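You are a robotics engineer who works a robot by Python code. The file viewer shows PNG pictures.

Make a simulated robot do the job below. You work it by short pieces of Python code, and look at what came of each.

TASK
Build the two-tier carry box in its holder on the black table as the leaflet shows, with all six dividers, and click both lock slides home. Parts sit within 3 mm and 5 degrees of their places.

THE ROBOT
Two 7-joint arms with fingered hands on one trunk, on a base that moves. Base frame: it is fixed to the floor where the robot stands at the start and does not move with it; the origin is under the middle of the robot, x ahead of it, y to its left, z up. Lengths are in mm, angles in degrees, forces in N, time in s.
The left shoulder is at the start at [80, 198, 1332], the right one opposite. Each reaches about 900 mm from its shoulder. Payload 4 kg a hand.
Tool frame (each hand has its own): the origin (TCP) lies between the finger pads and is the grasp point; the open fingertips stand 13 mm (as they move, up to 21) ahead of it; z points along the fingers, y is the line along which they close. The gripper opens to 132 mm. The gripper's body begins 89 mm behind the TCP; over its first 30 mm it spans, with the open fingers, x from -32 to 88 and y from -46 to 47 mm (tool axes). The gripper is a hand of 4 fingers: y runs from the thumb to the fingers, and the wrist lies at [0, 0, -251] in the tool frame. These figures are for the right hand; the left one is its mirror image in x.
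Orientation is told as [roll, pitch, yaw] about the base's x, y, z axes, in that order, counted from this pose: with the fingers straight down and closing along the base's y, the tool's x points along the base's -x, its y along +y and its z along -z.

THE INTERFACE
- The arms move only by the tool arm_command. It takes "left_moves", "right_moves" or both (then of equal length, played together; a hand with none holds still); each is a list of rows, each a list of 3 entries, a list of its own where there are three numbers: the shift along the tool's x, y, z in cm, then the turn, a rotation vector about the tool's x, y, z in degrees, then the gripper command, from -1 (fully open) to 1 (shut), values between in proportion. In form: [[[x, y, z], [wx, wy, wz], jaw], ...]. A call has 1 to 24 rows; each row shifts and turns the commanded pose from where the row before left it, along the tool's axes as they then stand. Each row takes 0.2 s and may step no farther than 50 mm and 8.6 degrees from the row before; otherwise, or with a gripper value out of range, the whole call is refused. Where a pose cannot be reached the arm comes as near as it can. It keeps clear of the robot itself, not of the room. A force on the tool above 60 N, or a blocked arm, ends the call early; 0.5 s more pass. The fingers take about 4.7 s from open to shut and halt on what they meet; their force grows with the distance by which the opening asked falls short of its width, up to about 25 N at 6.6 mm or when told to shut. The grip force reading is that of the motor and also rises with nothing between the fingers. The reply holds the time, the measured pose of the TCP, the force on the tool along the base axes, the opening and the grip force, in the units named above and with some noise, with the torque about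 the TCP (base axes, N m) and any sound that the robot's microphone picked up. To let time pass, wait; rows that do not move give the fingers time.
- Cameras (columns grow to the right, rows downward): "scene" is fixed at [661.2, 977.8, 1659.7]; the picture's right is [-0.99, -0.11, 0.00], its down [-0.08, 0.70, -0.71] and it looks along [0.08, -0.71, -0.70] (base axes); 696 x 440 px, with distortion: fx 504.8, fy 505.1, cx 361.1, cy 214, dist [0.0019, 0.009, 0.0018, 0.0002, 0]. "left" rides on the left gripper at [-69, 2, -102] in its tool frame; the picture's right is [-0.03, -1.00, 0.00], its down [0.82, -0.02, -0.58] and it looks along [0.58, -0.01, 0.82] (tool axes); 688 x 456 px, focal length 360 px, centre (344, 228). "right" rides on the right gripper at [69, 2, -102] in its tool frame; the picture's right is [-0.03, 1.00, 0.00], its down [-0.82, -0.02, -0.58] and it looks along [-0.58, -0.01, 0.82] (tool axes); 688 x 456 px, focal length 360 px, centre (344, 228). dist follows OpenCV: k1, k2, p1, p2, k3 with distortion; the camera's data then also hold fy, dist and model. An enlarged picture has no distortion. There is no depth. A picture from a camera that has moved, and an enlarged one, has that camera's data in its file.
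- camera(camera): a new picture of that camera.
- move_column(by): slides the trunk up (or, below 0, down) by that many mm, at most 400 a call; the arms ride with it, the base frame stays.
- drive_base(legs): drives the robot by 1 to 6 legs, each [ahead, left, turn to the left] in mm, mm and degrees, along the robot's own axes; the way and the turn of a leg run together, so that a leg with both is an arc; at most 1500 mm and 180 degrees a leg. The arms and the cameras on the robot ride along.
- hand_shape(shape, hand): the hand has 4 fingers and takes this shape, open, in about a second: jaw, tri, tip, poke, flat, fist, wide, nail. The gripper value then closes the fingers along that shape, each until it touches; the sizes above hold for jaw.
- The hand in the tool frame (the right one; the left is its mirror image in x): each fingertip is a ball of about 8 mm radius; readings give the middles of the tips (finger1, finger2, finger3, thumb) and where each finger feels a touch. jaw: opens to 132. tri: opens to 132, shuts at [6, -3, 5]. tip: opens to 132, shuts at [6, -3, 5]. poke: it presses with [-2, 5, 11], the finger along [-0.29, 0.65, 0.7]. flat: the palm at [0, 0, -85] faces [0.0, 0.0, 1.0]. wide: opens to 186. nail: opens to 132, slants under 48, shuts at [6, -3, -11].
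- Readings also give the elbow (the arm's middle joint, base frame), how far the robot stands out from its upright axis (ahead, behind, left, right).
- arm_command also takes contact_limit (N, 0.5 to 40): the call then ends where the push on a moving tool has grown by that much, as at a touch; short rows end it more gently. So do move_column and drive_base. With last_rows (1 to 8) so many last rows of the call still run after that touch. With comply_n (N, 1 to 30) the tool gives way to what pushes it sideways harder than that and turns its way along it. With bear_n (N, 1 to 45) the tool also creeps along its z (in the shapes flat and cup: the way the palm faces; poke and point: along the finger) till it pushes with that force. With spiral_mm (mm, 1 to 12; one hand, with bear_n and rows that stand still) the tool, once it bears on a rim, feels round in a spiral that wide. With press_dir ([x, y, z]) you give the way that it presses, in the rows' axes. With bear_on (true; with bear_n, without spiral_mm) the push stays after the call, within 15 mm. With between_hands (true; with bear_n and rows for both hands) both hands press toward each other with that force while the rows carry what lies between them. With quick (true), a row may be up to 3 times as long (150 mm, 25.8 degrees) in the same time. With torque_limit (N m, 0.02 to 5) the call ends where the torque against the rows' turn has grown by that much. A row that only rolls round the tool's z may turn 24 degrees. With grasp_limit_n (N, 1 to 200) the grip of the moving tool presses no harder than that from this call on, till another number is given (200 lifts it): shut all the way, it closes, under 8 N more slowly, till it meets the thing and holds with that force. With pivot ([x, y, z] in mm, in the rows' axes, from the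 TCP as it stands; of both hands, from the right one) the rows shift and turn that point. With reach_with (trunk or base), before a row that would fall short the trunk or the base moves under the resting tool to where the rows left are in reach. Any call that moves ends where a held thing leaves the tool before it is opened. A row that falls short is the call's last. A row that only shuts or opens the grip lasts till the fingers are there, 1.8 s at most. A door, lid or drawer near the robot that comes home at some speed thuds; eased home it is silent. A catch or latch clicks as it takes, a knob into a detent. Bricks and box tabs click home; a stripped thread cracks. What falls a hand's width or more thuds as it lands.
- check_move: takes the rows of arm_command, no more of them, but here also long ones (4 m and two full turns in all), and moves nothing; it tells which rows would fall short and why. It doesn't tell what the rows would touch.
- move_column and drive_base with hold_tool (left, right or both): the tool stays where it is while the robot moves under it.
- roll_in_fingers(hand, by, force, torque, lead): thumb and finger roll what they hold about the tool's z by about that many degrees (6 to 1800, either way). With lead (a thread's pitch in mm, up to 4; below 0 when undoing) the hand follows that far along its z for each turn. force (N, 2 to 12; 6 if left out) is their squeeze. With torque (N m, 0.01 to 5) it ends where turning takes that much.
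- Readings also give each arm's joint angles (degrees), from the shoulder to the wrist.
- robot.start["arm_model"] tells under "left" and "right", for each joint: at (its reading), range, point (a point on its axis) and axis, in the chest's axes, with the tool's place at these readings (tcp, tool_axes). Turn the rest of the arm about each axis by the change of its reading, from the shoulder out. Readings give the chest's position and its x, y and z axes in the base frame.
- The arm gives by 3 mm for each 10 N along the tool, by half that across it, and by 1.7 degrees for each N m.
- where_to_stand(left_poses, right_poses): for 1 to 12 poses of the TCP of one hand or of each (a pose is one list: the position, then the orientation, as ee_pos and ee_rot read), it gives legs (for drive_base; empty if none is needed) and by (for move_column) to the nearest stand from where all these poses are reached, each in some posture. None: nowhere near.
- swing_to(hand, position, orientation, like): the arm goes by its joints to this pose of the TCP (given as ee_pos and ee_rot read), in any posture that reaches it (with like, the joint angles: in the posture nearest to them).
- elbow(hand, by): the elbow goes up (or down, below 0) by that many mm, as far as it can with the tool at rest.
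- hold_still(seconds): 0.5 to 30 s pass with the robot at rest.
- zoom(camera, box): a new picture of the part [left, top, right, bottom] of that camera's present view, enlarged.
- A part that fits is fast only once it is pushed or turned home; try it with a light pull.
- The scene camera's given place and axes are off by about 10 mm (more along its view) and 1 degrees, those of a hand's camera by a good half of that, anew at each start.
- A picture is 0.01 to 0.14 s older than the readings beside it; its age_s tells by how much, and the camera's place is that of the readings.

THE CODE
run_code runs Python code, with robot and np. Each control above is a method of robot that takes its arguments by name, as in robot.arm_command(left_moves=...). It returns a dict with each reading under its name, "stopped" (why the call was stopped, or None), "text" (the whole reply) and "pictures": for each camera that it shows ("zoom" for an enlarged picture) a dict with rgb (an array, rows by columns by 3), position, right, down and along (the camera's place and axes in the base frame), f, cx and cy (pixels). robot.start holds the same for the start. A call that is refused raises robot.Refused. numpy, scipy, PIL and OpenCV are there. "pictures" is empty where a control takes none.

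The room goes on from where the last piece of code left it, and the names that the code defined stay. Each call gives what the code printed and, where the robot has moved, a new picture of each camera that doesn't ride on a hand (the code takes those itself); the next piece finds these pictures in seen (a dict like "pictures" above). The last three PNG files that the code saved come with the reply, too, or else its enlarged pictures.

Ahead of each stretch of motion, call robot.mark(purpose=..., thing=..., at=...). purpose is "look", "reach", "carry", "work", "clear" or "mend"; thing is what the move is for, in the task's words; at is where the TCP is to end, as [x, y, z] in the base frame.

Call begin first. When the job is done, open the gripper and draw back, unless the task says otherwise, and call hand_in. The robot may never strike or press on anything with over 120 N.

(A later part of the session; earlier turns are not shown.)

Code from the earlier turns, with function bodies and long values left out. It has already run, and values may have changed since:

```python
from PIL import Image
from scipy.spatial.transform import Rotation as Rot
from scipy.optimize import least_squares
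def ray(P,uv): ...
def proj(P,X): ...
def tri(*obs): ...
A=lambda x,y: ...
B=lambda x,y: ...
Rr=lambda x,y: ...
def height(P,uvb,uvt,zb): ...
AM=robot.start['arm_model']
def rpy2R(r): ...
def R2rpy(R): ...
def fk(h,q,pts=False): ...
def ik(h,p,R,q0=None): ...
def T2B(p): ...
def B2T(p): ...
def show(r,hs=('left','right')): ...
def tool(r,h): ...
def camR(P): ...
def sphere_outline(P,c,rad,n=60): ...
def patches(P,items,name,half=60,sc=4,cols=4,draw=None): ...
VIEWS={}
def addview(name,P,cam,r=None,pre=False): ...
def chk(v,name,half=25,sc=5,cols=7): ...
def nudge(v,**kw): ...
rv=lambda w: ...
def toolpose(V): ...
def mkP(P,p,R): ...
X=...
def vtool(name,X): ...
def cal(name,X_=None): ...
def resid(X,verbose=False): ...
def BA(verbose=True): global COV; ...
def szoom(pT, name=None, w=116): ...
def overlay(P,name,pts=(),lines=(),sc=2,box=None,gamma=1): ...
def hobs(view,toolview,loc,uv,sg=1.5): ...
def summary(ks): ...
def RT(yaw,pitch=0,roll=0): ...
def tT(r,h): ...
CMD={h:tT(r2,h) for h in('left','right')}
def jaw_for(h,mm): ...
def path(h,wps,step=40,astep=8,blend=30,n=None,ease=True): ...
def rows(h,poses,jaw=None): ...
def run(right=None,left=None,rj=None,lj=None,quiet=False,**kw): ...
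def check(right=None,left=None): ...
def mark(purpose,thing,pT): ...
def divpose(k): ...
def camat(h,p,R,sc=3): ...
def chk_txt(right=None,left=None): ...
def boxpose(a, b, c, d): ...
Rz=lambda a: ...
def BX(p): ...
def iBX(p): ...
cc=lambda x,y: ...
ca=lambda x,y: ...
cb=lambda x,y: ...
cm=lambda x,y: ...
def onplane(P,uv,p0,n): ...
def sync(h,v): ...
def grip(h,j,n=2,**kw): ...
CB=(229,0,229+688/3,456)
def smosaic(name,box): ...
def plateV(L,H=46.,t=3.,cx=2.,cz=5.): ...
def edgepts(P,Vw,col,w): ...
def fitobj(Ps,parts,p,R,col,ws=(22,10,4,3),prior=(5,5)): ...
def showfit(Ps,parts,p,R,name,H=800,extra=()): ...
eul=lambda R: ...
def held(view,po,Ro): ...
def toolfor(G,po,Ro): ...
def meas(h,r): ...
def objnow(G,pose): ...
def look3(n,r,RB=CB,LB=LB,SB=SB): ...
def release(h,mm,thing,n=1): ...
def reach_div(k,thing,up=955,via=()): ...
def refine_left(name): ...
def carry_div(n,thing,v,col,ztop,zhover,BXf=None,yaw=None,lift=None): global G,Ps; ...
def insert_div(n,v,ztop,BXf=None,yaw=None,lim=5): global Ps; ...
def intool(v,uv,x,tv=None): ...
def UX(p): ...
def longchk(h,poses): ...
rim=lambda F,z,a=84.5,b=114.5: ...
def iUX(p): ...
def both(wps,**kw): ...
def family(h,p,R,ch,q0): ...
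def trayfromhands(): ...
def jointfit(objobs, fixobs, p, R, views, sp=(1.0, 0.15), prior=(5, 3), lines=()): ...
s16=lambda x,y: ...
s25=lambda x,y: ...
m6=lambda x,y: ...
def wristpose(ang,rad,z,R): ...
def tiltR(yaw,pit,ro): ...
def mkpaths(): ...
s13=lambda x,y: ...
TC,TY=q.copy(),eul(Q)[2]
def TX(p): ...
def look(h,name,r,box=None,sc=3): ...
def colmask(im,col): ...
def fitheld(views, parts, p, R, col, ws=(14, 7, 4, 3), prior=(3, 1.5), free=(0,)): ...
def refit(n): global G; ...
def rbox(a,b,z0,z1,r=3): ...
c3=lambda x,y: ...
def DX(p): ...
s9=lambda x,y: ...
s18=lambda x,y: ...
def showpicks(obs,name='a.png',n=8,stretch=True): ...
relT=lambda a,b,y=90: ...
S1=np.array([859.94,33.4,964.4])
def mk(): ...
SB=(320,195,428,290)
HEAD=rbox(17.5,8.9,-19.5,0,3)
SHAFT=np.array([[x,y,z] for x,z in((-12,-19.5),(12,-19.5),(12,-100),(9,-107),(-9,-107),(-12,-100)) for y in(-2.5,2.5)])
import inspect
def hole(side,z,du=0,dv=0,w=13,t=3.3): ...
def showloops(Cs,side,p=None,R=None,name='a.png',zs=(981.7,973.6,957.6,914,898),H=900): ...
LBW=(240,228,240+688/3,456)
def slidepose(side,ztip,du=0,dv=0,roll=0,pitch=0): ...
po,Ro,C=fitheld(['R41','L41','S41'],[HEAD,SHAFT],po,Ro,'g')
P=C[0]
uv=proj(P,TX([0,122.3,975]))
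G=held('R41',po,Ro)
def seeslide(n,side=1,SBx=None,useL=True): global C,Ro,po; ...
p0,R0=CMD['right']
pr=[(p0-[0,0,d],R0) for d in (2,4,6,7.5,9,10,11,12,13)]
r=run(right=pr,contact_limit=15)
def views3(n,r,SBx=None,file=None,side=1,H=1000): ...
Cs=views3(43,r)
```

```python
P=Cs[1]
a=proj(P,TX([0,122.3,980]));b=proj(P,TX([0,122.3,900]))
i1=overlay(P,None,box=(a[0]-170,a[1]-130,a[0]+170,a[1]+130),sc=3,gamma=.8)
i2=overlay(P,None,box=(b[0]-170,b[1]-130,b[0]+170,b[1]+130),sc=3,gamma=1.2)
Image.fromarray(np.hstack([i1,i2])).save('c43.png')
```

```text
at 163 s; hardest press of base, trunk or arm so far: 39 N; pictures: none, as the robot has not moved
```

View /workdir/runs/start0/c43.png

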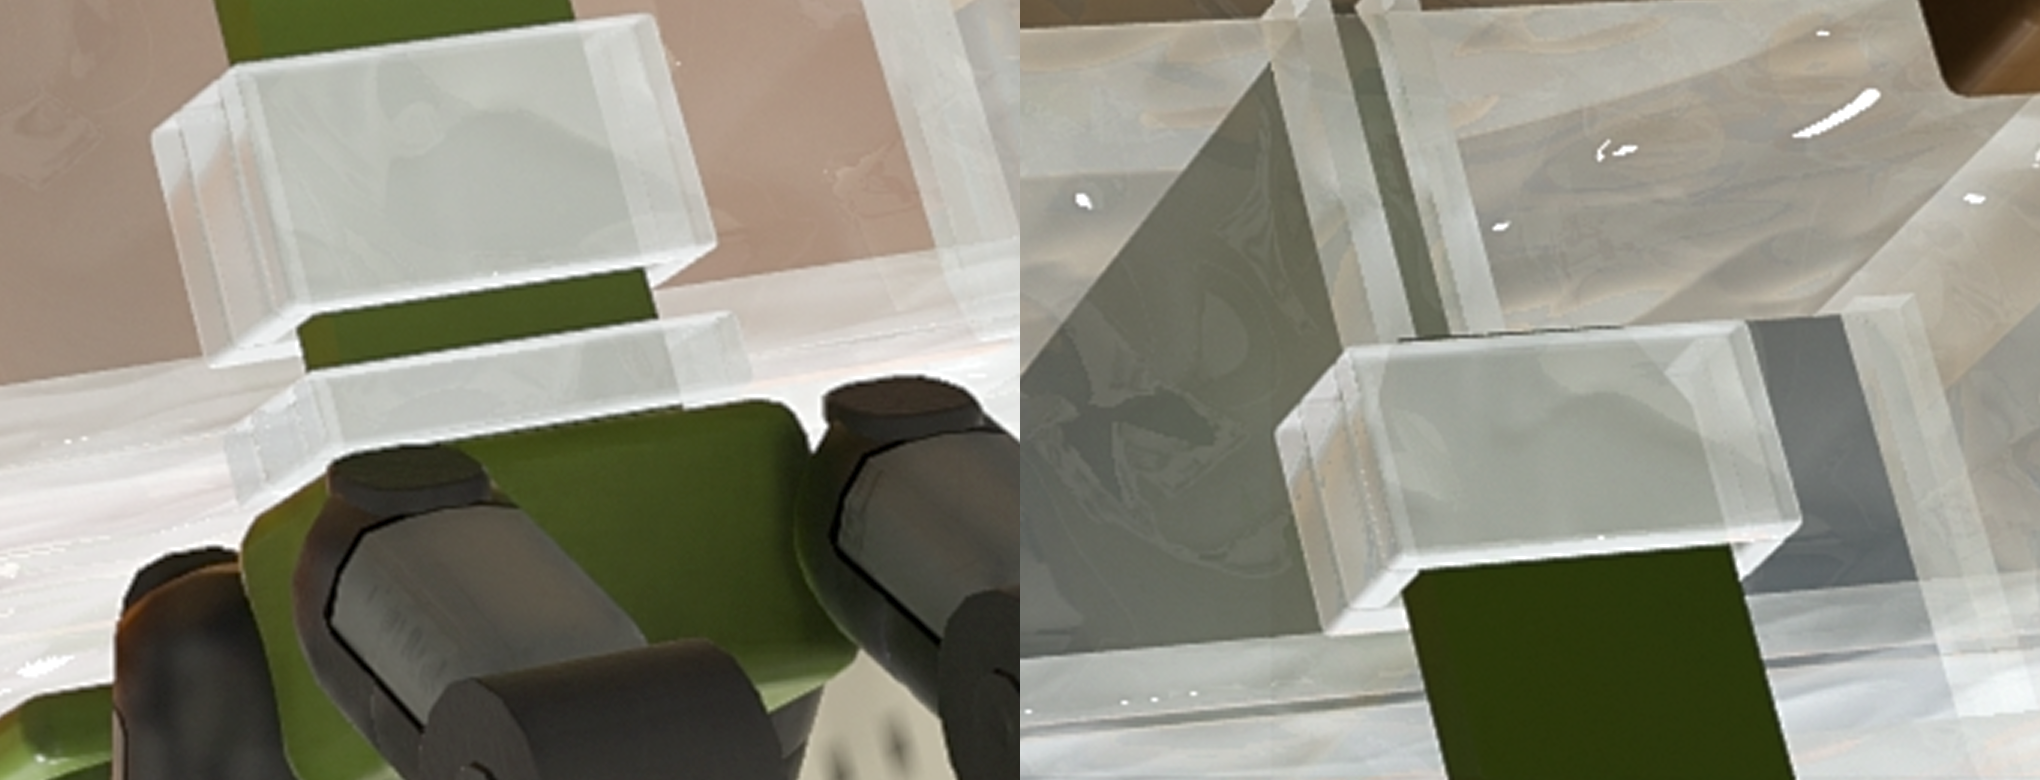

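```python
p0,R0=CMD['right']
r=run(right=[(p0-[0,0,d],R0) for d in (.7,1.4,2)],contact_limit=6)
Pa=look('left','L44',r,LBW,sc=6);Pa=refine_left('L44')
p0,R0=CMD['right']
f=r['right_force'][2]
up=f*.3+1.0
print('force',f,'up',up)
r=run(right=[(p0+[0,0,up*k],R0) for k in (.4,.7,1,1,1,1)],contact_limit=min(f+4,20))
Pb=look('left','L45',r,LBW,sc=6);Pb=refine_left('L45')
ims=[]
for P in (Pa,Pb):
    a=proj(P,TX([0,122.3,980]));b=proj(P,TX([0,122.3,900]))
    i1=overlay(P,None,box=(a[0]-170,a[1]-100,a[0]+170,a[1]+100),sc=2.5,gamma=.8,pts=[a])
    i2=overlay(P,None,box=(b[0]-170,b[1]-100,b[0]+170,b[1]+100),sc=2.5,gamma=1.2,pts=[b])
    ims.append(np.hstack([i1[:495,:845],i2[:495,:845]]))
Image.fromarray(np.vstack(ims)).save('c45.png')
```

```text
right err [ 0.76 -1.12  2.69] [0.32 0.02 0.08]
t 163.8 stopped None base [348.3, 306.2, -13.1] chest [351.6, 307.0, 1433.1]
right T [613.68 531.53 998.3 ] rot [4.0, 0.4, -12.3] F [1.5, -2.2, 6.4] M [-0.03, 0.0, 0.03] open 16.3 gf 24.9 q [-51.6, -5.4, 49.1, 68.0, 129.2, 139.8, 87.9]
{'right_touch': [[17.9, 9.1, 3.8], [-16.3, 8.8, 4.3], [-16.0, -9.0, 3.7], [19.0, -8.8, 4.2]], "right joints allow a turn about the tool's z of": [90.0, -270.0], 'hardest press of base, trunk or arm so far': '39 N', 'stops so far': 1}
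left refined 8 [ 1.06 -0.62  0.52  0.08 -0.04  0.11] res 0.35
force 6.4 up 2.92
right err [ 0.85 -1.1  -0.03] [0.22 0.22 0.08]
t 165.2 stopped None base [348.3, 306.2, -13.1] chest [351.8, 307.1, 1433.0]
right T [613.78 531.56 998.5 ] rot [3.9, 0.6, -12.3] F [-0.7, -2.2, 1.6] M [0.02, -0.04, 0.04] open 16.3 gf 24.6 q [-51.5, -5.3, 49.2, 67.8, 129.1, 140.0, 87.7]
{'left_mean force': [-0.11, -0.64, 0.15], 'right_mean force': [0.1, -2.2, 2.01], 'right_touch': [[18.7, 8.9, 3.8], [-16.0, 9.0, 3.7], [-16.5, -8.6, 3.7], [18.9, -8.9, 4.0]], "right joints allow a turn about the tool's z of": [90.0, -270.0], 'hardest press of base, trunk or arm so far': '39 N', 'stops so far': 1}
left refined 9 [ 1.09 -0.74  1.01  0.12  0.02  0.12] res 0.51
at 165 s; hardest press of base, trunk or arm so far: 39 N; pictures: scene, c45.png
```

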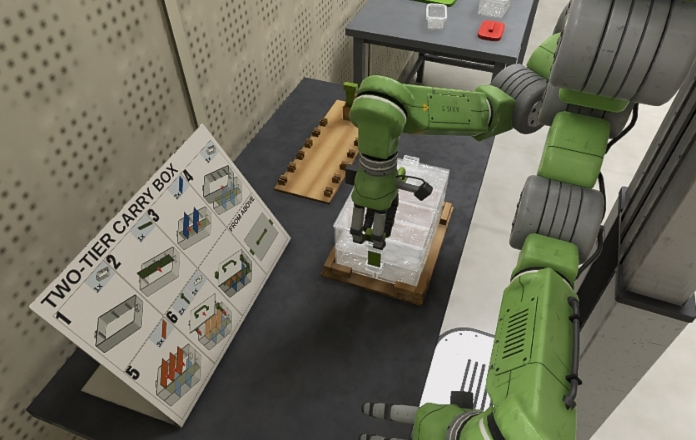

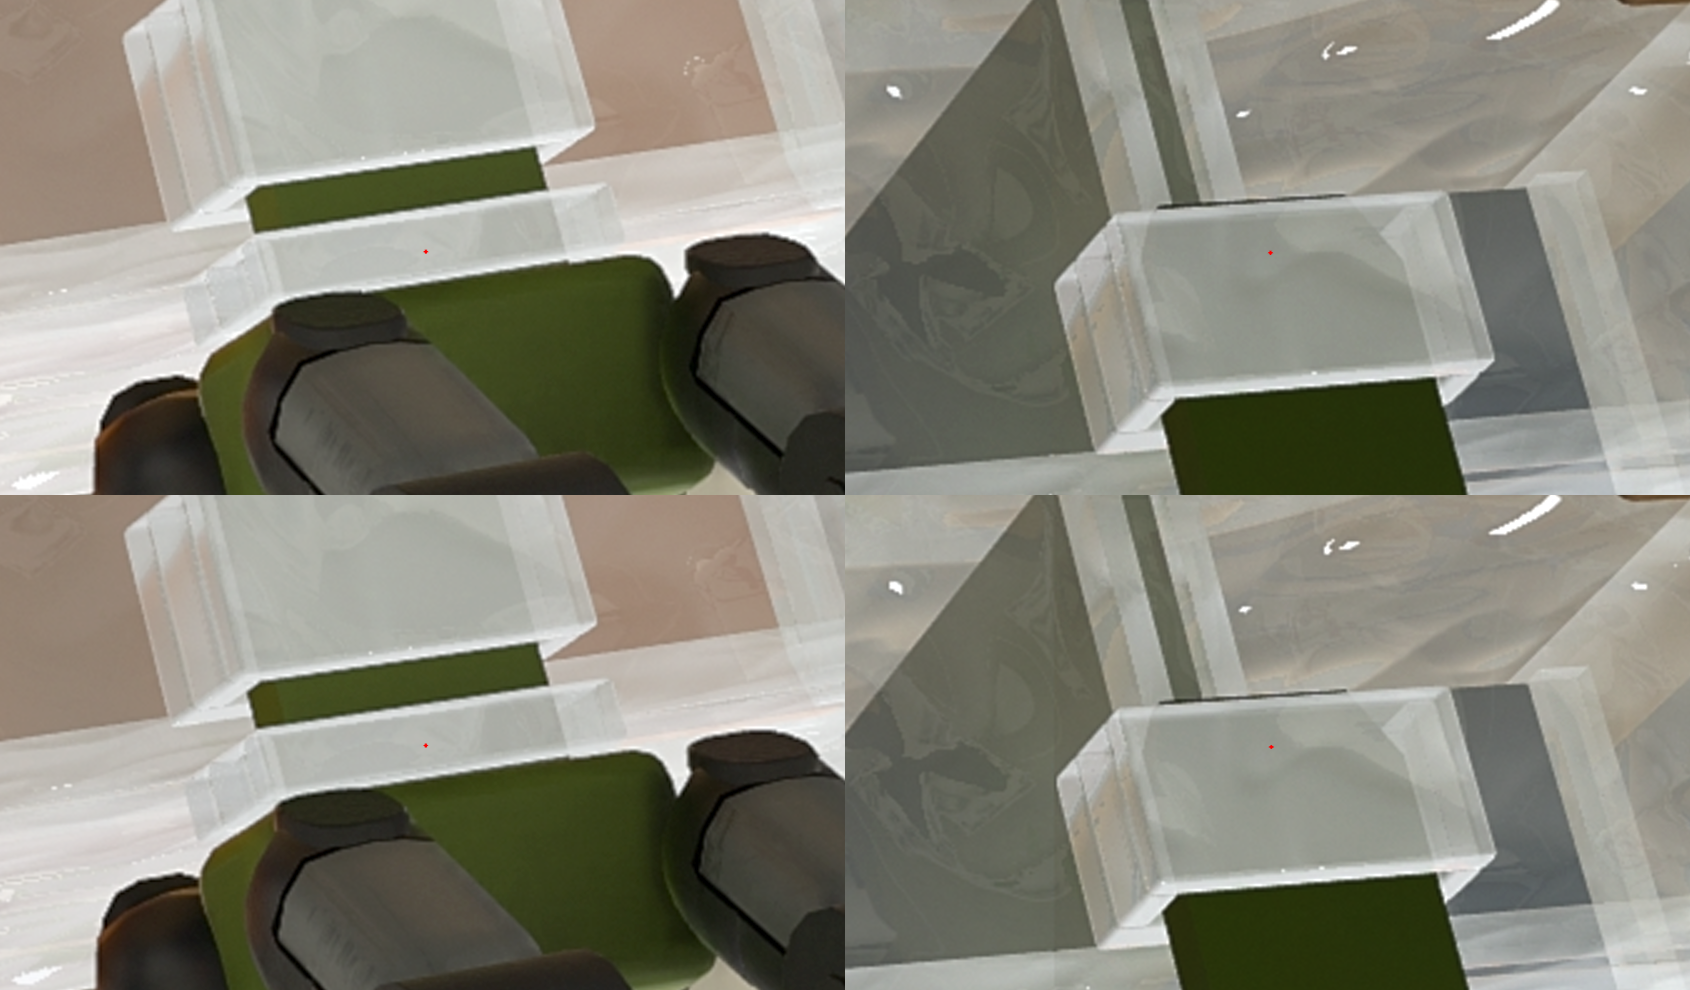

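```python
p0,R0=CMD['right']
r=run(right=[(p0+[0,0,2.8*k],R0) for k in (.4,.7,1,1,1,1)],contact_limit=5)
Pb=look('left','L46',r,LBW,sc=6);Pb=refine_left('L46')
ims=[]
for P in (Pa,Pb):
    a=proj(P,TX([0,122.3,980]));b=proj(P,TX([0,122.3,900]))
    i1=overlay(P,None,box=(a[0]-170,a[1]-100,a[0]+170,a[1]+100),sc=2.5,gamma=.8,pts=[a])
    i2=overlay(P,None,box=(b[0]-170,b[1]-100,b[0]+170,b[1]+100),sc=2.5,gamma=1.2,pts=[b])
    ims.append(np.hstack([i1[:495,:845],i2[:495,:845]]))
Image.fromarray(np.vstack(ims)).save('c46.png')
```

```text
right err [ 0.44 -1.09 -2.43] [0.22 0.12 0.08]
t 166.6 stopped None base [348.3, 306.2, -13.1] chest [352.8, 307.0, 1432.3]
right T [613.37 531.56 998.9 ] rot [3.9, 0.5, -12.3] F [2.3, -1.9, -2.5] M [-0.02, -0.06, -0.02] open 16.1 gf 25.0 q [-51.6, -5.5, 49.4, 68.0, 128.9, 140.2, 87.7]
{'left_mean force': [0.18, -0.24, 0.17], 'right_mean force': [1.98, -1.79, -2.68], 'right_touch': [[18.2, 8.6, 3.4], [-16.0, 9.0, 3.9], [-16.3, -8.8, 4.3], [17.6, -9.0, 3.6]], "right joints allow a turn about the tool's z of": [100.0, -270.0], 'hardest press of base, trunk or arm so far': '39 N', 'stops so far': 1}
left refined 9 [0.16 0.09 1.79 0.07 0.02 0.11] res 0.51
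at 167 s; hardest press of base, trunk or arm so far: 39 N; pictures: scene, c46.png
```

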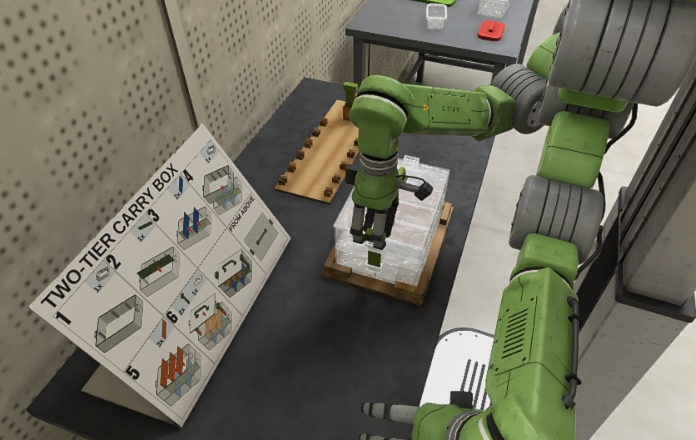

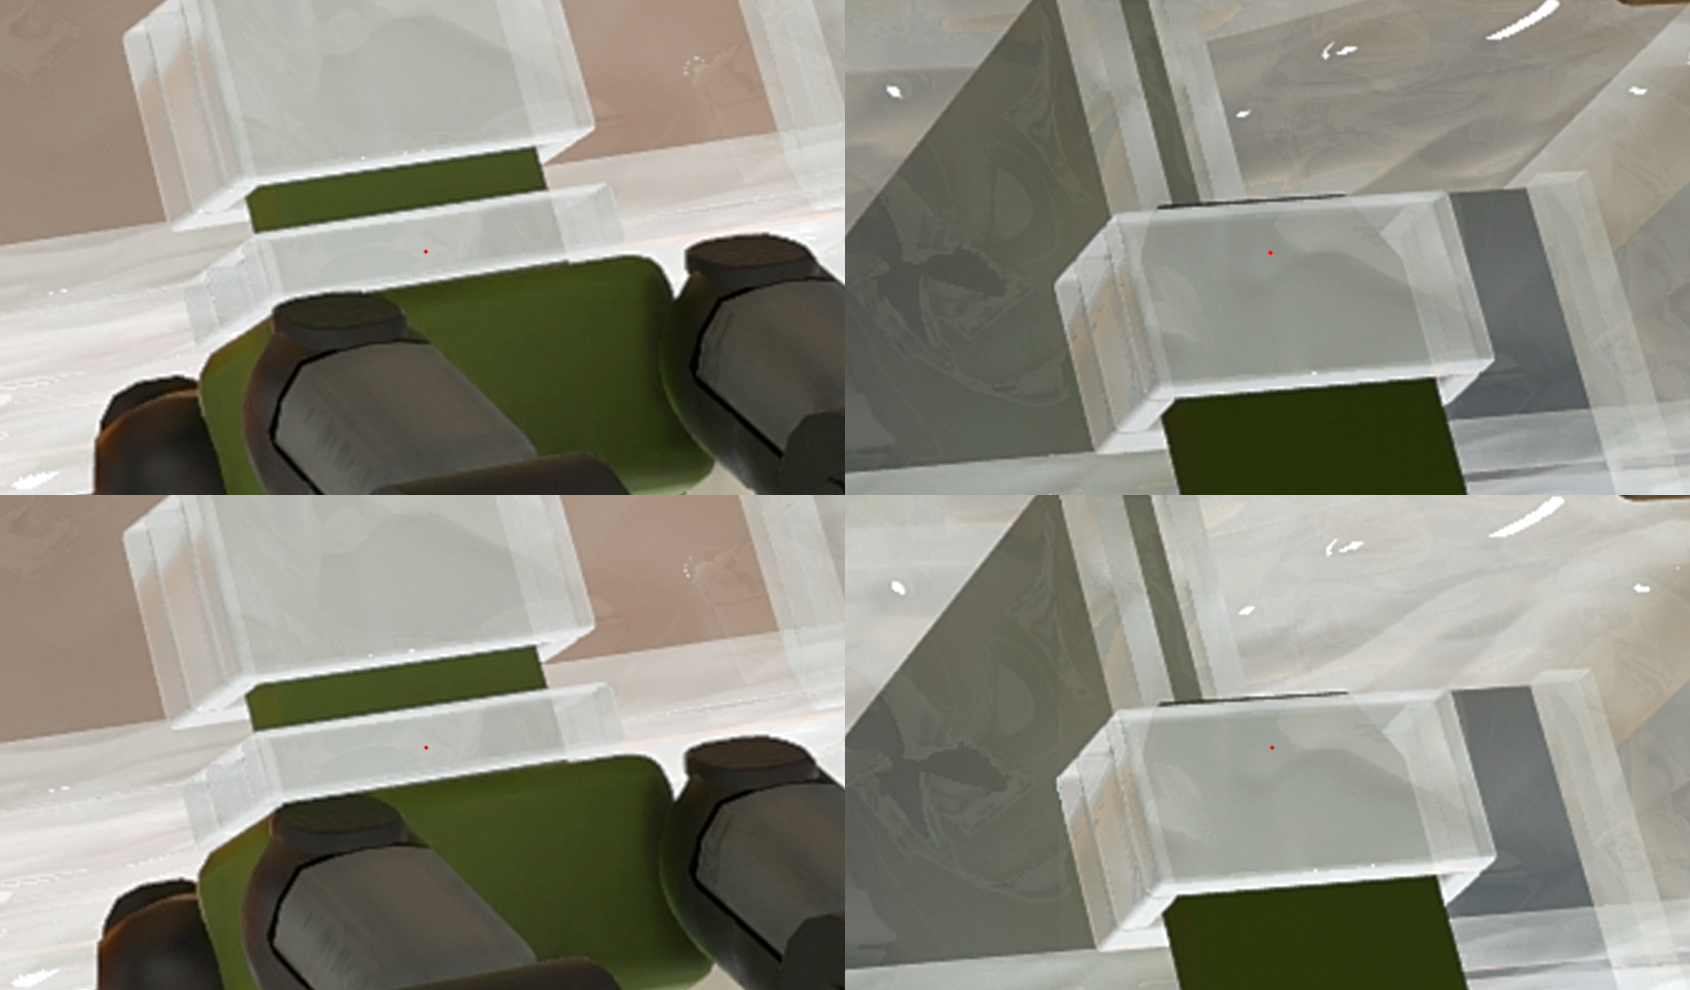

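```python
print([ (j['at'],j['range']) for j in robot.start['arm_model']['right']['joints']] if 'joints' in robot.start['arm_model']['right'] else robot.start['arm_model']['right'].keys())
print(S1,TX([0,-122.3,0]))
```

```text
dict_keys(['at', 'range', 'point', 'axis', 'slides', 'tcp', 'tool_axes'])
[859.94  33.4  964.4 ] [618.88 287.41   0.  ]
at 167 s; hardest press of base, trunk or arm so far: 39 N; pictures: none, as the robot has not moved
```

```python
print(AM['right']['range'])
print([k for k in r if 'chest' in k])
chB=np.array(r['chest position']);chA=np.array(r['chest axes']);chT=B2T(chB);print(chT)
qn=np.array(r['right_joint angles'])
a,b=fk('right',qn);print(a+chT,eul(b),eul(CMD['right'][1]))
def fam(p,R,q0,ch=chT):
    m=AM['right'];lo,hi=np.array(m['range']).T;out=[]
    for j2 in range(-65,70,10):
        def f(q):
            a,b=fk('right',q);return np.r_[a-(np.array(p)-ch),300*Rot.from_matrix(b@R.T).as_rotvec(),10*(q[1]-j2)]
        s=least_squares(f,np.clip(q0,lo+1,hi-1),bounds=(lo,hi),max_nfev=60)
        if np.linalg.norm(s.fun)<1: out.append(s.x.round(0))
    return out
for pitch,roll in [(0,0),(-6,0),(-12,0),(-18,0),(-12,4)]:
    R=RT(TY,pitch,roll)
    print('pitch',pitch,'roll',roll,'z axis',R[:,2].round(2))
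    for p in [TX([0,-122.3,1098]),TX([0,-122.3,998]),S1+[0,0,-3],S1+[0,0,80]]:
        o=fam(p,R,qn)
        print('  ',np.round(p),len(o),o[0] if o else None,o[-1] if o else None)
```

```text
[[-107.0, 107.0], [-66.0, 124.0], [-26.0, 95.0], [2.0, 147.0], [-164.0, 164.0], [-164.0, 164.0], [-172.0, 172.0]]
['chest position', 'chest axes']
[ 272.71  379.93 1432.3 ]
[612.79 531.46 999.19] [ 175.99   -0.35 -179.14] [ 176.32   -0.38 -179.08]
pitch 0 roll 0 z axis [ 0.  0. -1.]
   [ 619.  287. 1098.] 0 None None
   [619. 287. 998.] 3 [-21. -55.  87.  72. 133. 130.  63.] [-21. -35.  55.  95. 114. 155.  43.]
   [860.  33. 961.] 3 [ 16.  25.  25.  49. 137. 123.  29.] [ 16.  45. -19.  77. 133. 130.  25.]
   [ 860.   33. 1044.] 3 [ 16.  25.  32.  54. 123. 144.  15.] [ 16.  45. -12.  84. 111. 158.   3.]
pitch -6 roll 0 z axis [ 0.1   0.   -0.99]
   [ 619.  287. 1098.] 1 [-23. -55.  88.  89. 108. 159.  41.] [-23. -55.  88.  89. 108. 159.  41.]
   [619. 287. 998.] 5 [-23. -65.  92.  74. 139. 117.  73.] [-23. -25.  32. 115. 109. 157.  42.]
   [860.  33. 961.] 3 [ 17.  15.  37.  48. 144. 115.  33.] [ 17.  35.  -9.  81. 138. 126.  27.]
   [ 860.   33. 1044.] 4 [ 17.  15.  45.  51. 133. 134.  22.] [ 17.  45. -21.  95. 120. 150.  10.]
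pitch -12 roll 0 z axis [ 0.21  0.01 -0.98]
   [ 619.  287. 1098.] 2 [-26. -65.  91.  93. 122. 138.  59.] [-26. -55.  80.  99. 113. 150.  50.]
   [619. 287. 998.] 7 [-26. -65.  83.  85. 139. 112.  77.] [-26.  -5. -12. 143. 110. 153.  47.]
   [860.  33. 961.] 4 [ 18.   5.  50.  43. 151. 105.  37.] [ 18.  35. -18.  92. 143. 120.  30.]
   [ 860.   33. 1044.] 4 [ 18.   5.  58.  47. 142. 122.  29.] [ 18.  35.  -9.  96. 128. 143.  16.]
pitch -18 roll 0 z axis [ 0.31  0.01 -0.95]
   [ 619.  287. 1098.] 3 [-29. -65.  83. 102. 124. 131.  66.] [-29. -45.  61. 115. 106. 154.  47.]
   [619. 287. 998.] 6 [-29. -65.  74.  94. 139. 106.  83.] [-29. -15.  -2. 141. 120. 137.  62.]
   [860.  33. 961.] 4 [ 19.  -5.  65.  34. 159.  93.  41.] [ 19.  25.  -7.  92. 149. 114.  33.]
   [ 860.   33. 1044.] 5 [ 19.  -5.  71.  40. 151. 109.  35.] [ 19.  35. -17. 106. 136. 135.  21.]
pitch -12 roll 4 z axis [ 0.21  0.08 -0.98]
   [ 619.  287. 1098.] 3 [-22. -65.  89.  96. 128. 137.  58.] [-22. -45.  67. 109. 105. 164.  35.]
   [619. 287. 998.] 7 [-22. -65.  80.  88. 144. 110.  74.] [-22.  -5. -15. 145. 119. 149.  49.]
   [860.  33. 961.] 4 [ 20.   5.  56.  34. 156. 103.  36.] [ 20.  35. -16.  89. 147. 121.  28.]
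   [ 860.   33. 1044.] 4 [ 20.   5.  63.  39. 147. 120.  29.] [ 20.  35.  -7.  93. 131. 145.  14.]
at 167 s; hardest press of base, trunk or arm so far: 39 N; pictures: none, as the robot has not moved
```

```python
print(np.round(AM['right']['axis'],2),np.round(AM['right']['point']),AM['right']['at'])
seenq=set()
for k,V in VIEWS.items():
    rr=V.get('r')
    if rr and 'right_joint angles' in rr:
        q=tuple(rr['right_joint angles'])
        if q not in seenq:
            seenq.add(q);print(k,q,rr['right_force'])
```

```text
[[ 0.    0.   -1.  ]
 [ 0.05 -1.    0.  ]
 [ 0.05 -1.    0.  ]
 [ 0.05 -1.    0.  ]
 [ 0.88  0.05  0.47]
 [ 0.81  0.29 -0.5 ]
 [ 0.    0.   -1.  ]] [[  79. -198.  100.]
 [  79. -198.    0.]
 [ -67. -205.  -82.]
 [  54. -199. -203.]
 [ 157. -193. -190.]
 [ 340. -184.  -93.]
 [ 340. -184. -163.]] [-3.05, -60.79, 93.67, 84.91, 106.79, 162.85, 19.84]
R0 (-3.0, -60.8, 93.7, 84.9, 106.8, 162.8, 19.8) [-0.1, 0.1, 0.3]
R1 (-3.0, -61.4, 94.6, 84.5, 106.7, 163.0, 19.7) [1.1, 0.2, 0.2]
R2 (-3.0, -61.4, 94.7, 84.5, 106.7, 163.0, 19.7) [-0.1, 0.2, -0.5]
R3 (-13.1, 15.0, 39.6, 42.9, 139.0, 120.2, 60.6) [-0.3, -0.3, -0.1]
R4 (-13.4, 19.4, 30.2, 40.6, 144.5, 109.8, 67.0) [-0.4, 0.1, -0.1]
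R5 (-13.4, 19.4, 30.1, 40.6, 144.6, 109.6, 67.0) [0.0, -0.8, 0.4]
R6 (-53.0, -10.8, 61.8, 52.4, 133.2, 130.0, 4.4) [-0.1, 0.8, 0.3]
R7 (-51.6, -5.0, 50.7, 47.9, 142.3, 118.0, 9.9) [-1.1, 1.0, 3.0]
R8 (-28.3, 40.2, 11.7, 31.3, 149.2, 99.9, 85.8) [0.3, -0.4, 1.0]
R9 (-49.5, -11.6, 49.1, 71.4, 126.0, 139.9, 83.8) [0.6, 0.5, -0.2]
R10 (-48.2, -10.2, 40.2, 69.9, 139.7, 122.1, 94.1) [-0.4, -0.7, 2.4]
R11 (-56.0, 5.0, 38.9, 62.7, 129.6, 135.2, 94.1) [0.2, -0.2, -0.3]
R12 (-56.0, 7.9, 28.1, 61.5, 139.0, 119.9, 102.9) [-1.1, -0.1, 2.8]
R13 (18.4, -33.1, 55.8, 82.4, 131.2, 132.5, 18.0) [-0.6, 0.1, -0.2]
R14 (18.3, -30.6, 49.0, 81.8, 136.3, 124.7, 23.1) [-0.1, 0.1, -0.2]
R15 (18.3, -30.6, 49.0, 81.9, 136.3, 124.6, 23.0) [0.4, 0.1, 0.5]
R16 (16.2, -37.0, 65.4, 82.7, 122.9, 144.0, 11.8) [0.5, -0.2, -0.7]
R17 (9.1, -40.9, 70.1, 81.3, 123.5, 143.2, 20.1) [-0.3, -0.7, -0.2]
R18 (-19.5, -29.2, 61.4, 80.5, 119.9, 147.8, 47.9) [0.9, 2.6, 0.3]
R19 (-19.9, -28.5, 59.5, 80.3, 120.6, 146.9, 49.2) [-0.3, 0.6, -0.6]
R22 (-11.3, 21.0, 24.1, 46.4, 143.9, 111.4, 63.2) [0.0, -0.6, -0.2]
R23 (-32.8, -35.4, 69.3, 83.2, 108.7, 160.9, 49.5) [-0.1, 0.3, -0.3]
R24 (-32.2, -30.4, 52.4, 88.0, 126.8, 140.0, 66.5) [0.6, -0.3, -0.3]
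R25 (-40.8, -25.7, 64.7, 78.8, 107.0, 162.5, 56.0) [0.5, 0.6, 0.4]
R26 (-40.2, -22.0, 49.3, 82.6, 126.6, 140.4, 74.3) [0.4, -0.3, 1.7]
R27 (14.1, -4.1, 38.1, 68.4, 147.4, 110.9, 38.7) [-0.6, -0.1, 0.3]
R28 (-59.5, -26.9, 57.6, 88.2, 109.4, 146.7, 83.8) [-1.0, -0.6, -0.7]
R29 (-58.2, -22.1, 40.7, 92.7, 124.0, 129.8, 96.8) [0.3, 0.5, 1.7]
R30 (-59.1, 42.5, 6.3, 39.8, 145.4, 108.1, 116.9) [-0.9, 0.4, -0.3]
R31 (-59.4, 45.0, 1.5, 36.4, 149.5, 99.5, 120.7) [0.3, 0.1, 0.6]
R32 (-59.2, 34.9, 24.3, 47.9, 129.0, 136.1, 100.0) [0.4, -0.1, 0.0]
R33 (-40.5, -35.3, 83.2, 62.8, 123.3, 143.9, -18.5) [-0.2, 0.1, -0.5]
R34 (-40.4, -34.6, 80.5, 63.5, 124.5, 142.6, -16.4) [0.0, 0.6, -1.5]
R35 (23.0, 29.3, 30.6, 37.9, 140.6, 123.4, 22.6) [0.4, -0.8, -0.8]
R36 (22.8, 29.9, 26.7, 38.1, 143.7, 118.5, 25.9) [-0.1, 0.4, 0.4]
R37 (22.8, 30.1, 26.5, 38.0, 143.8, 118.3, 26.0) [-0.1, 0.0, 1.3]
R38 (22.7, 28.0, 36.2, 39.3, 135.2, 132.6, 17.9) [-0.9, 0.1, -0.1]
R39 (-51.2, -7.9, 70.6, 59.3, 108.6, 164.9, 66.6) [-1.0, 0.2, -0.9]
R40 (-51.4, -8.6, 70.0, 58.7, 113.5, 158.9, 71.9) [-1.0, 0.5, -0.3]
R41 (-51.9, -7.4, 64.7, 61.3, 115.4, 156.4, 74.4) [0.0, 0.1, 0.4]
R42 (-51.5, -6.2, 51.8, 67.3, 127.3, 142.6, 85.9) [0.1, 0.2, 0.1]
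R43 (-51.5, -5.5, 49.3, 68.0, 129.1, 140.0, 87.7) [1.7, -0.7, 2.6]
L44 (-51.6, -5.4, 49.1, 68.0, 129.2, 139.8, 87.9) [1.5, -2.2, 6.4]
L45 (-51.5, -5.3, 49.2, 67.8, 129.1, 140.0, 87.7) [-0.7, -2.2, 1.6]
L46 (-51.6, -5.5, 49.4, 68.0, 128.9, 140.2, 87.7) [2.3, -1.9, -2.5]
at 167 s; hardest press of base, trunk or arm so far: 39 N; pictures: none, as the robot has not moved
```

```python
p0,R0=CMD['right']
Rg=RT(TY,-6,0)
top=S1+[.8,0,0]
g=top+[0,-.8,-7.0]-Rg[:,2]*4.5
mark('clear','left lock slide',p0+[0,0,40])
r=run(right=[(p0-[0,0,1.6],R0)],quiet=True)
r=grip('right',jaw_for('right',27),n=1,quiet=True);print(r['right_opening'],r['right_force'],r.get('right_touch'))
assert r['right_opening']>22
CMD['right']=meas('right',r);p0=CMD['right'][0]
pr=path('right',[(p0+[0,0,55],None),([805,280,1050],Rg),(g+[0,0,70],None),(g+[0,0,30],None)],step=40,blend=28)
print(len(pr),chk_txt(pr),[p.round() for p,_ in pr[:4]])
assert chk_txt(pr)==['every row is in reach']
mark('reach','right lock slide',g)
r=run(right=pr)
look3(47,r,LB=LBW);szoom(S1,'Z47')
P=cal('R47')
showfit([P,cal('Z47')],[HEAD,SHAFT],top,Rz(1.45),'a47.png',H=900)
```

```text
26.7 [1.0, 0.3, 0.0] None
18 ['every row is in reach'] [array([ 612.,  532., 1017.]), array([ 617.,  525., 1047.]), array([ 638.,  498., 1052.]), array([ 662.,  466., 1052.])]
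right err [ 0.15 -0.18  4.52] [-0.2   0.19  0.05]
t 173.4 stopped None base [348.3, 306.2, -13.1] chest [353.7, 305.6, 1432.7]
right T [860.42  32.41 996.4 ] rot [-0.2, -5.8, -11.7] F [-0.1, -0.4, -0.7] M [0.04, 0.03, 0.0] open 28.5 gf 0.1 q [17.3, 12.3, 47.3, 43.3, 140.8, 120.0, 30.7]
{"right joints allow a turn about the tool's z of": [150.0, -210.0], 'hardest press of base, trunk or arm so far': '39 N', 'stops so far': 1}
at 173 s; hardest press of base, trunk or arm so far: 39 N; pictures: scene, a47.png
```

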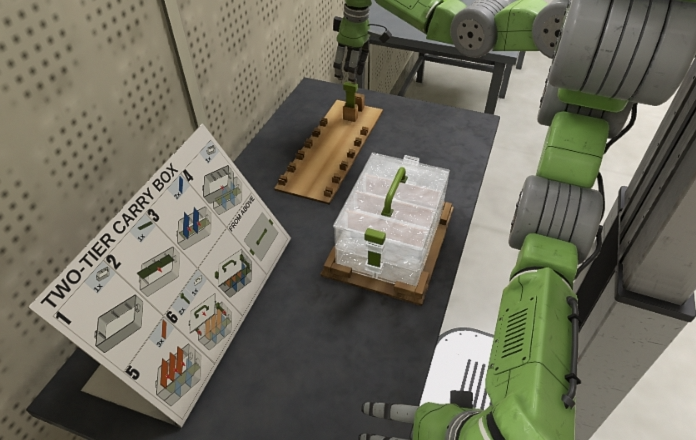

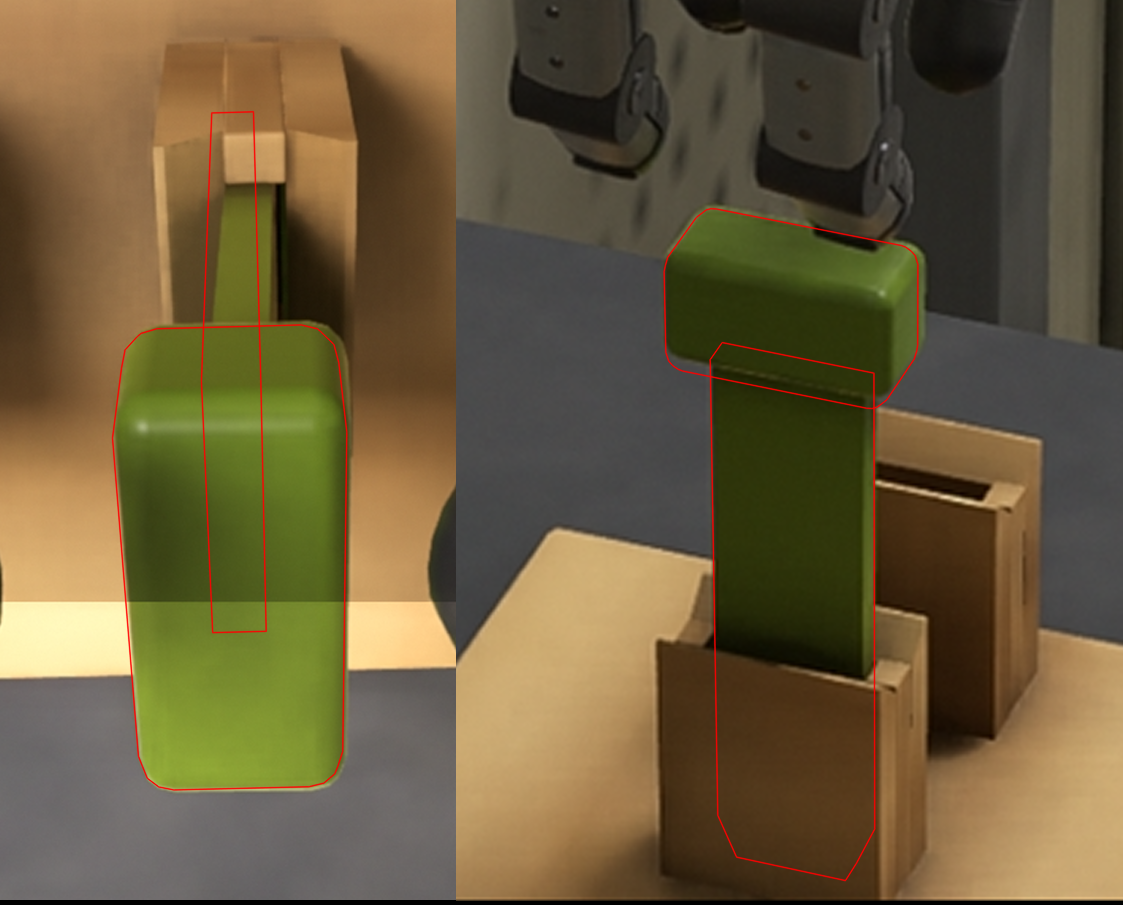

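```python
ps=[meas('right',r)[0] for i in range(4)];print(np.round(ps,1))
SH2=np.array([[a,b,z] for a in(-12,12) for b in (-2.5,2.5) for z in (-19,-120)])
q,Q,Cq=fitheld(['R47','Z47'],[HEAD,SH2],top,Rz(1.45)@rv([1,0,0]),'g')
print(q,eul(Q),vtool('R47',X)[0])
q1,Q1,Cq1=fitheld(['R47'],[HEAD,SH2],top,Rz(1.45)@rv([1,0,0]),'g',free=())
print(q1,eul(Q1))
showfit(Cq,[HEAD,SHAFT],q,Q,'a47b.png',H=900)
a,b=fk('right',r['right_joint angles']);print(a+B2T(r['chest position']))
```

```text
[[860.8  32.6 995.9]
 [860.8  32.6 995.9]
 [860.8  32.6 995.9]
 [860.8  32.6 995.9]]
n [108, 15, 16, 27] med res 0.40 dx [-0.54  0.45  0.63  0.12  0.09 -0.34  0.08  0.32 -0.61  0.    0.    0.  ]
[860.2   33.85 965.03] [1.12 0.08 1.11] [860.81  32.59 995.89]
n [107, 17] med res 0.41 dx [-1.27  0.14  1.27 -0.11 -2.82 -0.41]
[859.47  33.54 965.67] [ 0.83 -2.82  1.05]
[860.96  30.96 998.33]
at 173 s; hardest press of base, trunk or arm so far: 39 N; pictures: a47b.png
```

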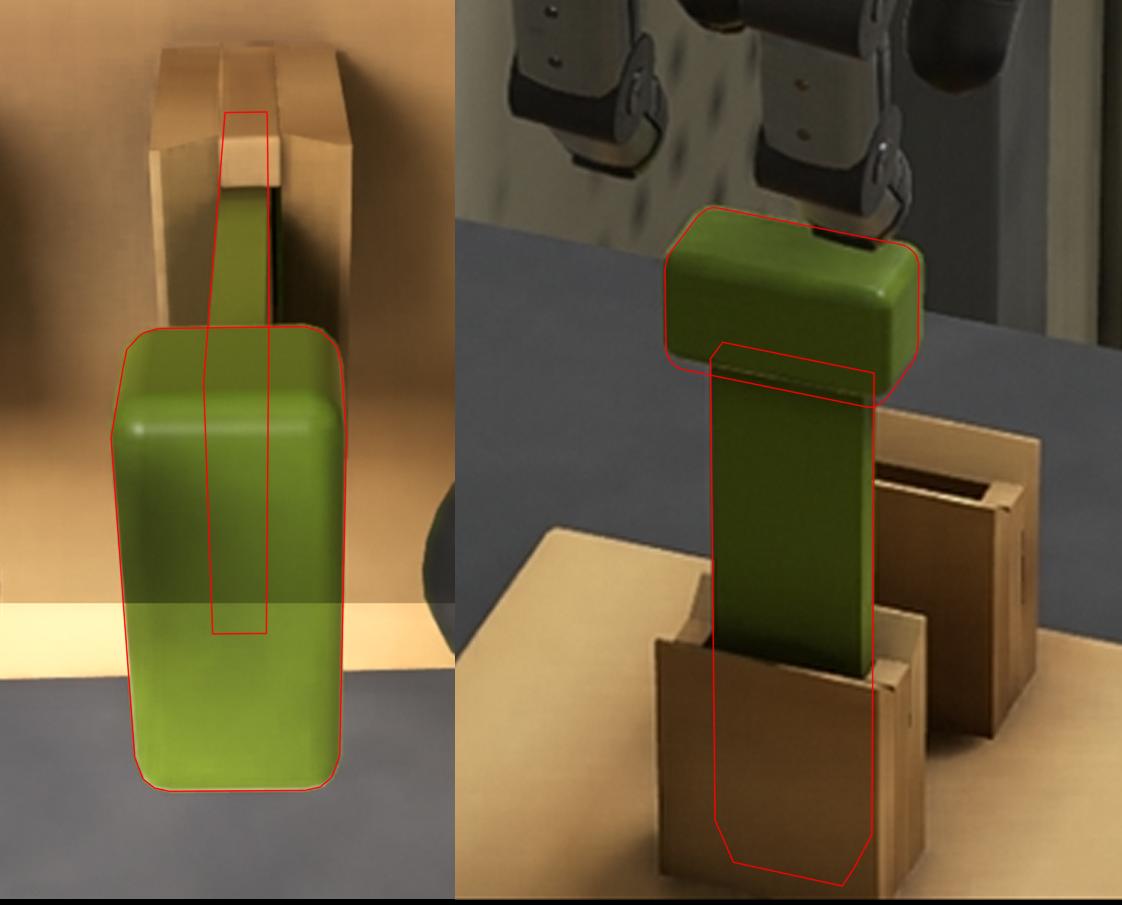

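```python
sync('right','R47')
top=np.array([860.1,33.53,965.6])
g=top+[0,-.2,-7.5]-Rg[:,2]*4.5
pr=path('right',[(g,Rg)],step=8)
r=run(right=pr,contact_limit=4)
look('right','R48',r,CB);szoom(S1,'Z48')
q,Q,Cq=fitheld(['R48','Z48'],[HEAD,SH2],np.array([860.2,33.85,965.0]),Rz(1.2)@rv([1.1,0,0]),'g',prior=(.5,.3))
print(q,eul(Q),held('R48',q,Q)[0])
pt,Rl=vtool('R48',X)
showfit(Cq,[HEAD,SHAFT],q,Q,'a48.png',H=900)
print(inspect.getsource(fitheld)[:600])
```

```text
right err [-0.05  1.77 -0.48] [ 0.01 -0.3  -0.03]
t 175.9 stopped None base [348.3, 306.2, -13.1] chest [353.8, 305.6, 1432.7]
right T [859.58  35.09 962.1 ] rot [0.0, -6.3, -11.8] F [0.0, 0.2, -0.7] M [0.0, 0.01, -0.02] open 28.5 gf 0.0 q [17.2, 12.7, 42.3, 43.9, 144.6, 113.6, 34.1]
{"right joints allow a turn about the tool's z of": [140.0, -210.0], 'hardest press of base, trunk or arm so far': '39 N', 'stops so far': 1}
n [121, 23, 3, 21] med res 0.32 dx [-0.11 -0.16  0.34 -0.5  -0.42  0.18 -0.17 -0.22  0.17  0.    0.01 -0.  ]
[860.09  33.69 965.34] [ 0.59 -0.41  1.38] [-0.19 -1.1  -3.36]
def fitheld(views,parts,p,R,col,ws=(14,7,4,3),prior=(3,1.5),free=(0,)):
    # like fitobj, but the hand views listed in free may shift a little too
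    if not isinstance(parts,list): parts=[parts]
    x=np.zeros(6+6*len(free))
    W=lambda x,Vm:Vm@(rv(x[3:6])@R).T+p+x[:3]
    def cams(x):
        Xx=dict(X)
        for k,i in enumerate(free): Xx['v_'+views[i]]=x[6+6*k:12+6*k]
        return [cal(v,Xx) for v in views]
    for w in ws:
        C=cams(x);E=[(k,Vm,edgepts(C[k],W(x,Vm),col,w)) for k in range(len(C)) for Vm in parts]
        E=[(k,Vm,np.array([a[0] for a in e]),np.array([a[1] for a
at 176 s; hardest press of base, trunk or arm so far: 39 N; pictures: scene, a48.png
```

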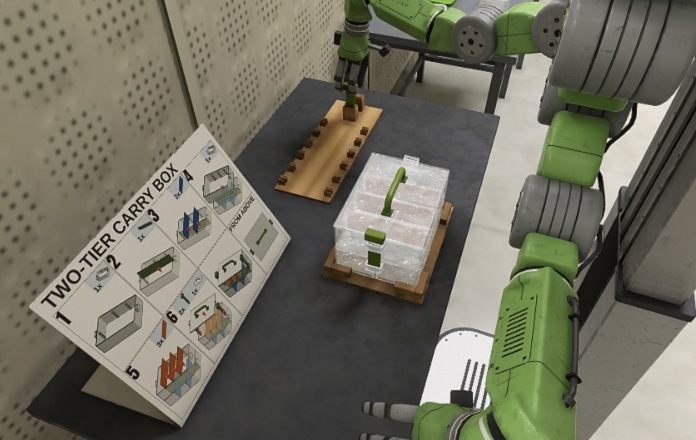

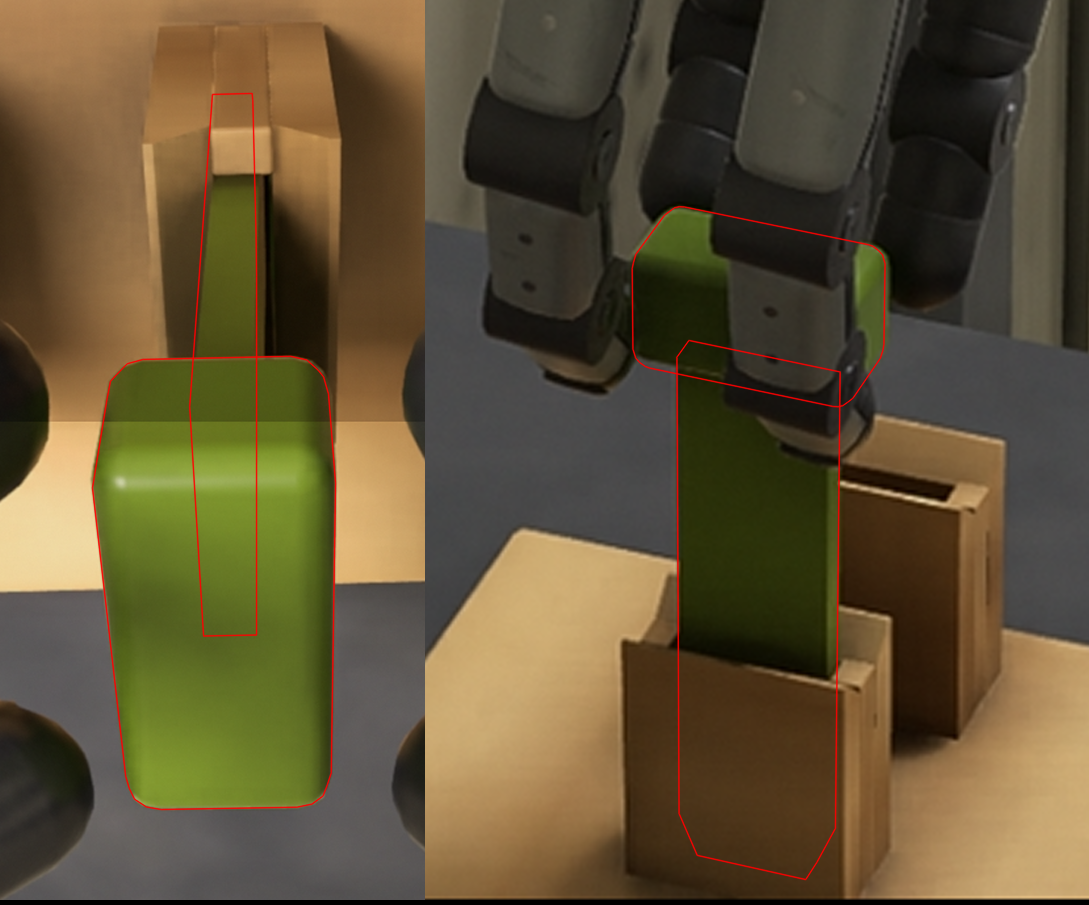

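```python
sync('right','R48')
r=grip('right',1,n=2)
assert 13<r['right_opening']<19 and len(r.get('right_touch') or [])>=4
p0,R0=CMD['right']
mark('carry','right lock slide',TX([0,-122.3,999]))
pr=[(p0+[0,0,d],R0) for d in (3,9,19,31,45,59,70,76)]
print(chk_txt(pr))
r=run(right=pr)
look('right','R49',r,CB);szoom(S1+[0,0,25],'Z49')
q,Q,Cq=fitheld(['R49','Z49'],[HEAD,SHAFT],*objnow((np.array([-.19,.2,-3.36]),R0.T@Rz(1.45)),vtool('R49',X)),'g')
print(q,eul(Q),held('R49',q,Q)[0],eul(vtool('R49',X)[1]))
showfit(Cq,[HEAD,SHAFT],q,Q,'a49.png',H=900)
```

```text
right err [-0.73  0.17  0.12] [ 0.11 -0.05  0.02]
t 177.4 stopped None base [348.3, 306.2, -13.1] chest [353.8, 305.5, 1432.7]
right T [859.51  34.97 962.1 ] rot [0.1, -6.3, -11.8] F [-0.1, -0.1, 0.6] M [-0.02, 0.0, 0.01] open 16.2 gf 25.1 q [17.3, 12.7, 42.3, 43.9, 144.6, 113.6, 34.1]
{'left_mean force': [-0.42, -0.08, -0.08], 'right_mean force': [0.09, -0.13, 0.21], 'right_touch': [[17.7, 8.0, 4.1], [-16.4, 8.7, 4.0], [-18.5, -8.6, 3.9], [17.4, -8.7, 4.0]], "right joints allow a turn about the tool's z of": [140.0, -210.0], 'hardest press of base, trunk or arm so far': '39 N', 'stops so far': 1}
['every row is in reach']
right err [-0.33 -1.48 -0.18] [ 0.11 -0.05  0.02]
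t 179.4 stopped None base [348.3, 306.2, -13.1] chest [353.8, 305.5, 1432.7]
right T [ 859.9    33.31 1037.8 ] rot [0.1, -6.3, -11.8] F [0.2, -0.8, 0.5] M [0.0, -0.02, 0.01] open 16.3 gf 24.8 q [17.2, 11.6, 52.8, 43.8, 136.3, 128.0, 26.2]
{'right_touch': [[17.3, 8.9, 4.0], [-17.2, 8.4, 4.2], [-18.0, -9.2, 3.9], [18.3, -9.5, 4.1]], "right joints allow a turn about the tool's z of": [150.0, -210.0], 'hardest press of base, trunk or arm so far': '39 N', 'stops so far': 1}
n [88, 62, 1, 50] med res 0.71 dx [-0.3  -0.55  0.89  0.62 -1.46  0.06 -0.32 -0.32  0.17 -0.01  0.03 -0.  ]
[ 860.1    33.17 1042.08] [ 0.6  -1.47  1.53] [ 0.02 -0.34 -4.28] [ 179.98    6.25 -178.49]
at 179 s; hardest press of base, trunk or arm so far: 39 N; pictures: scene, a49.png
```

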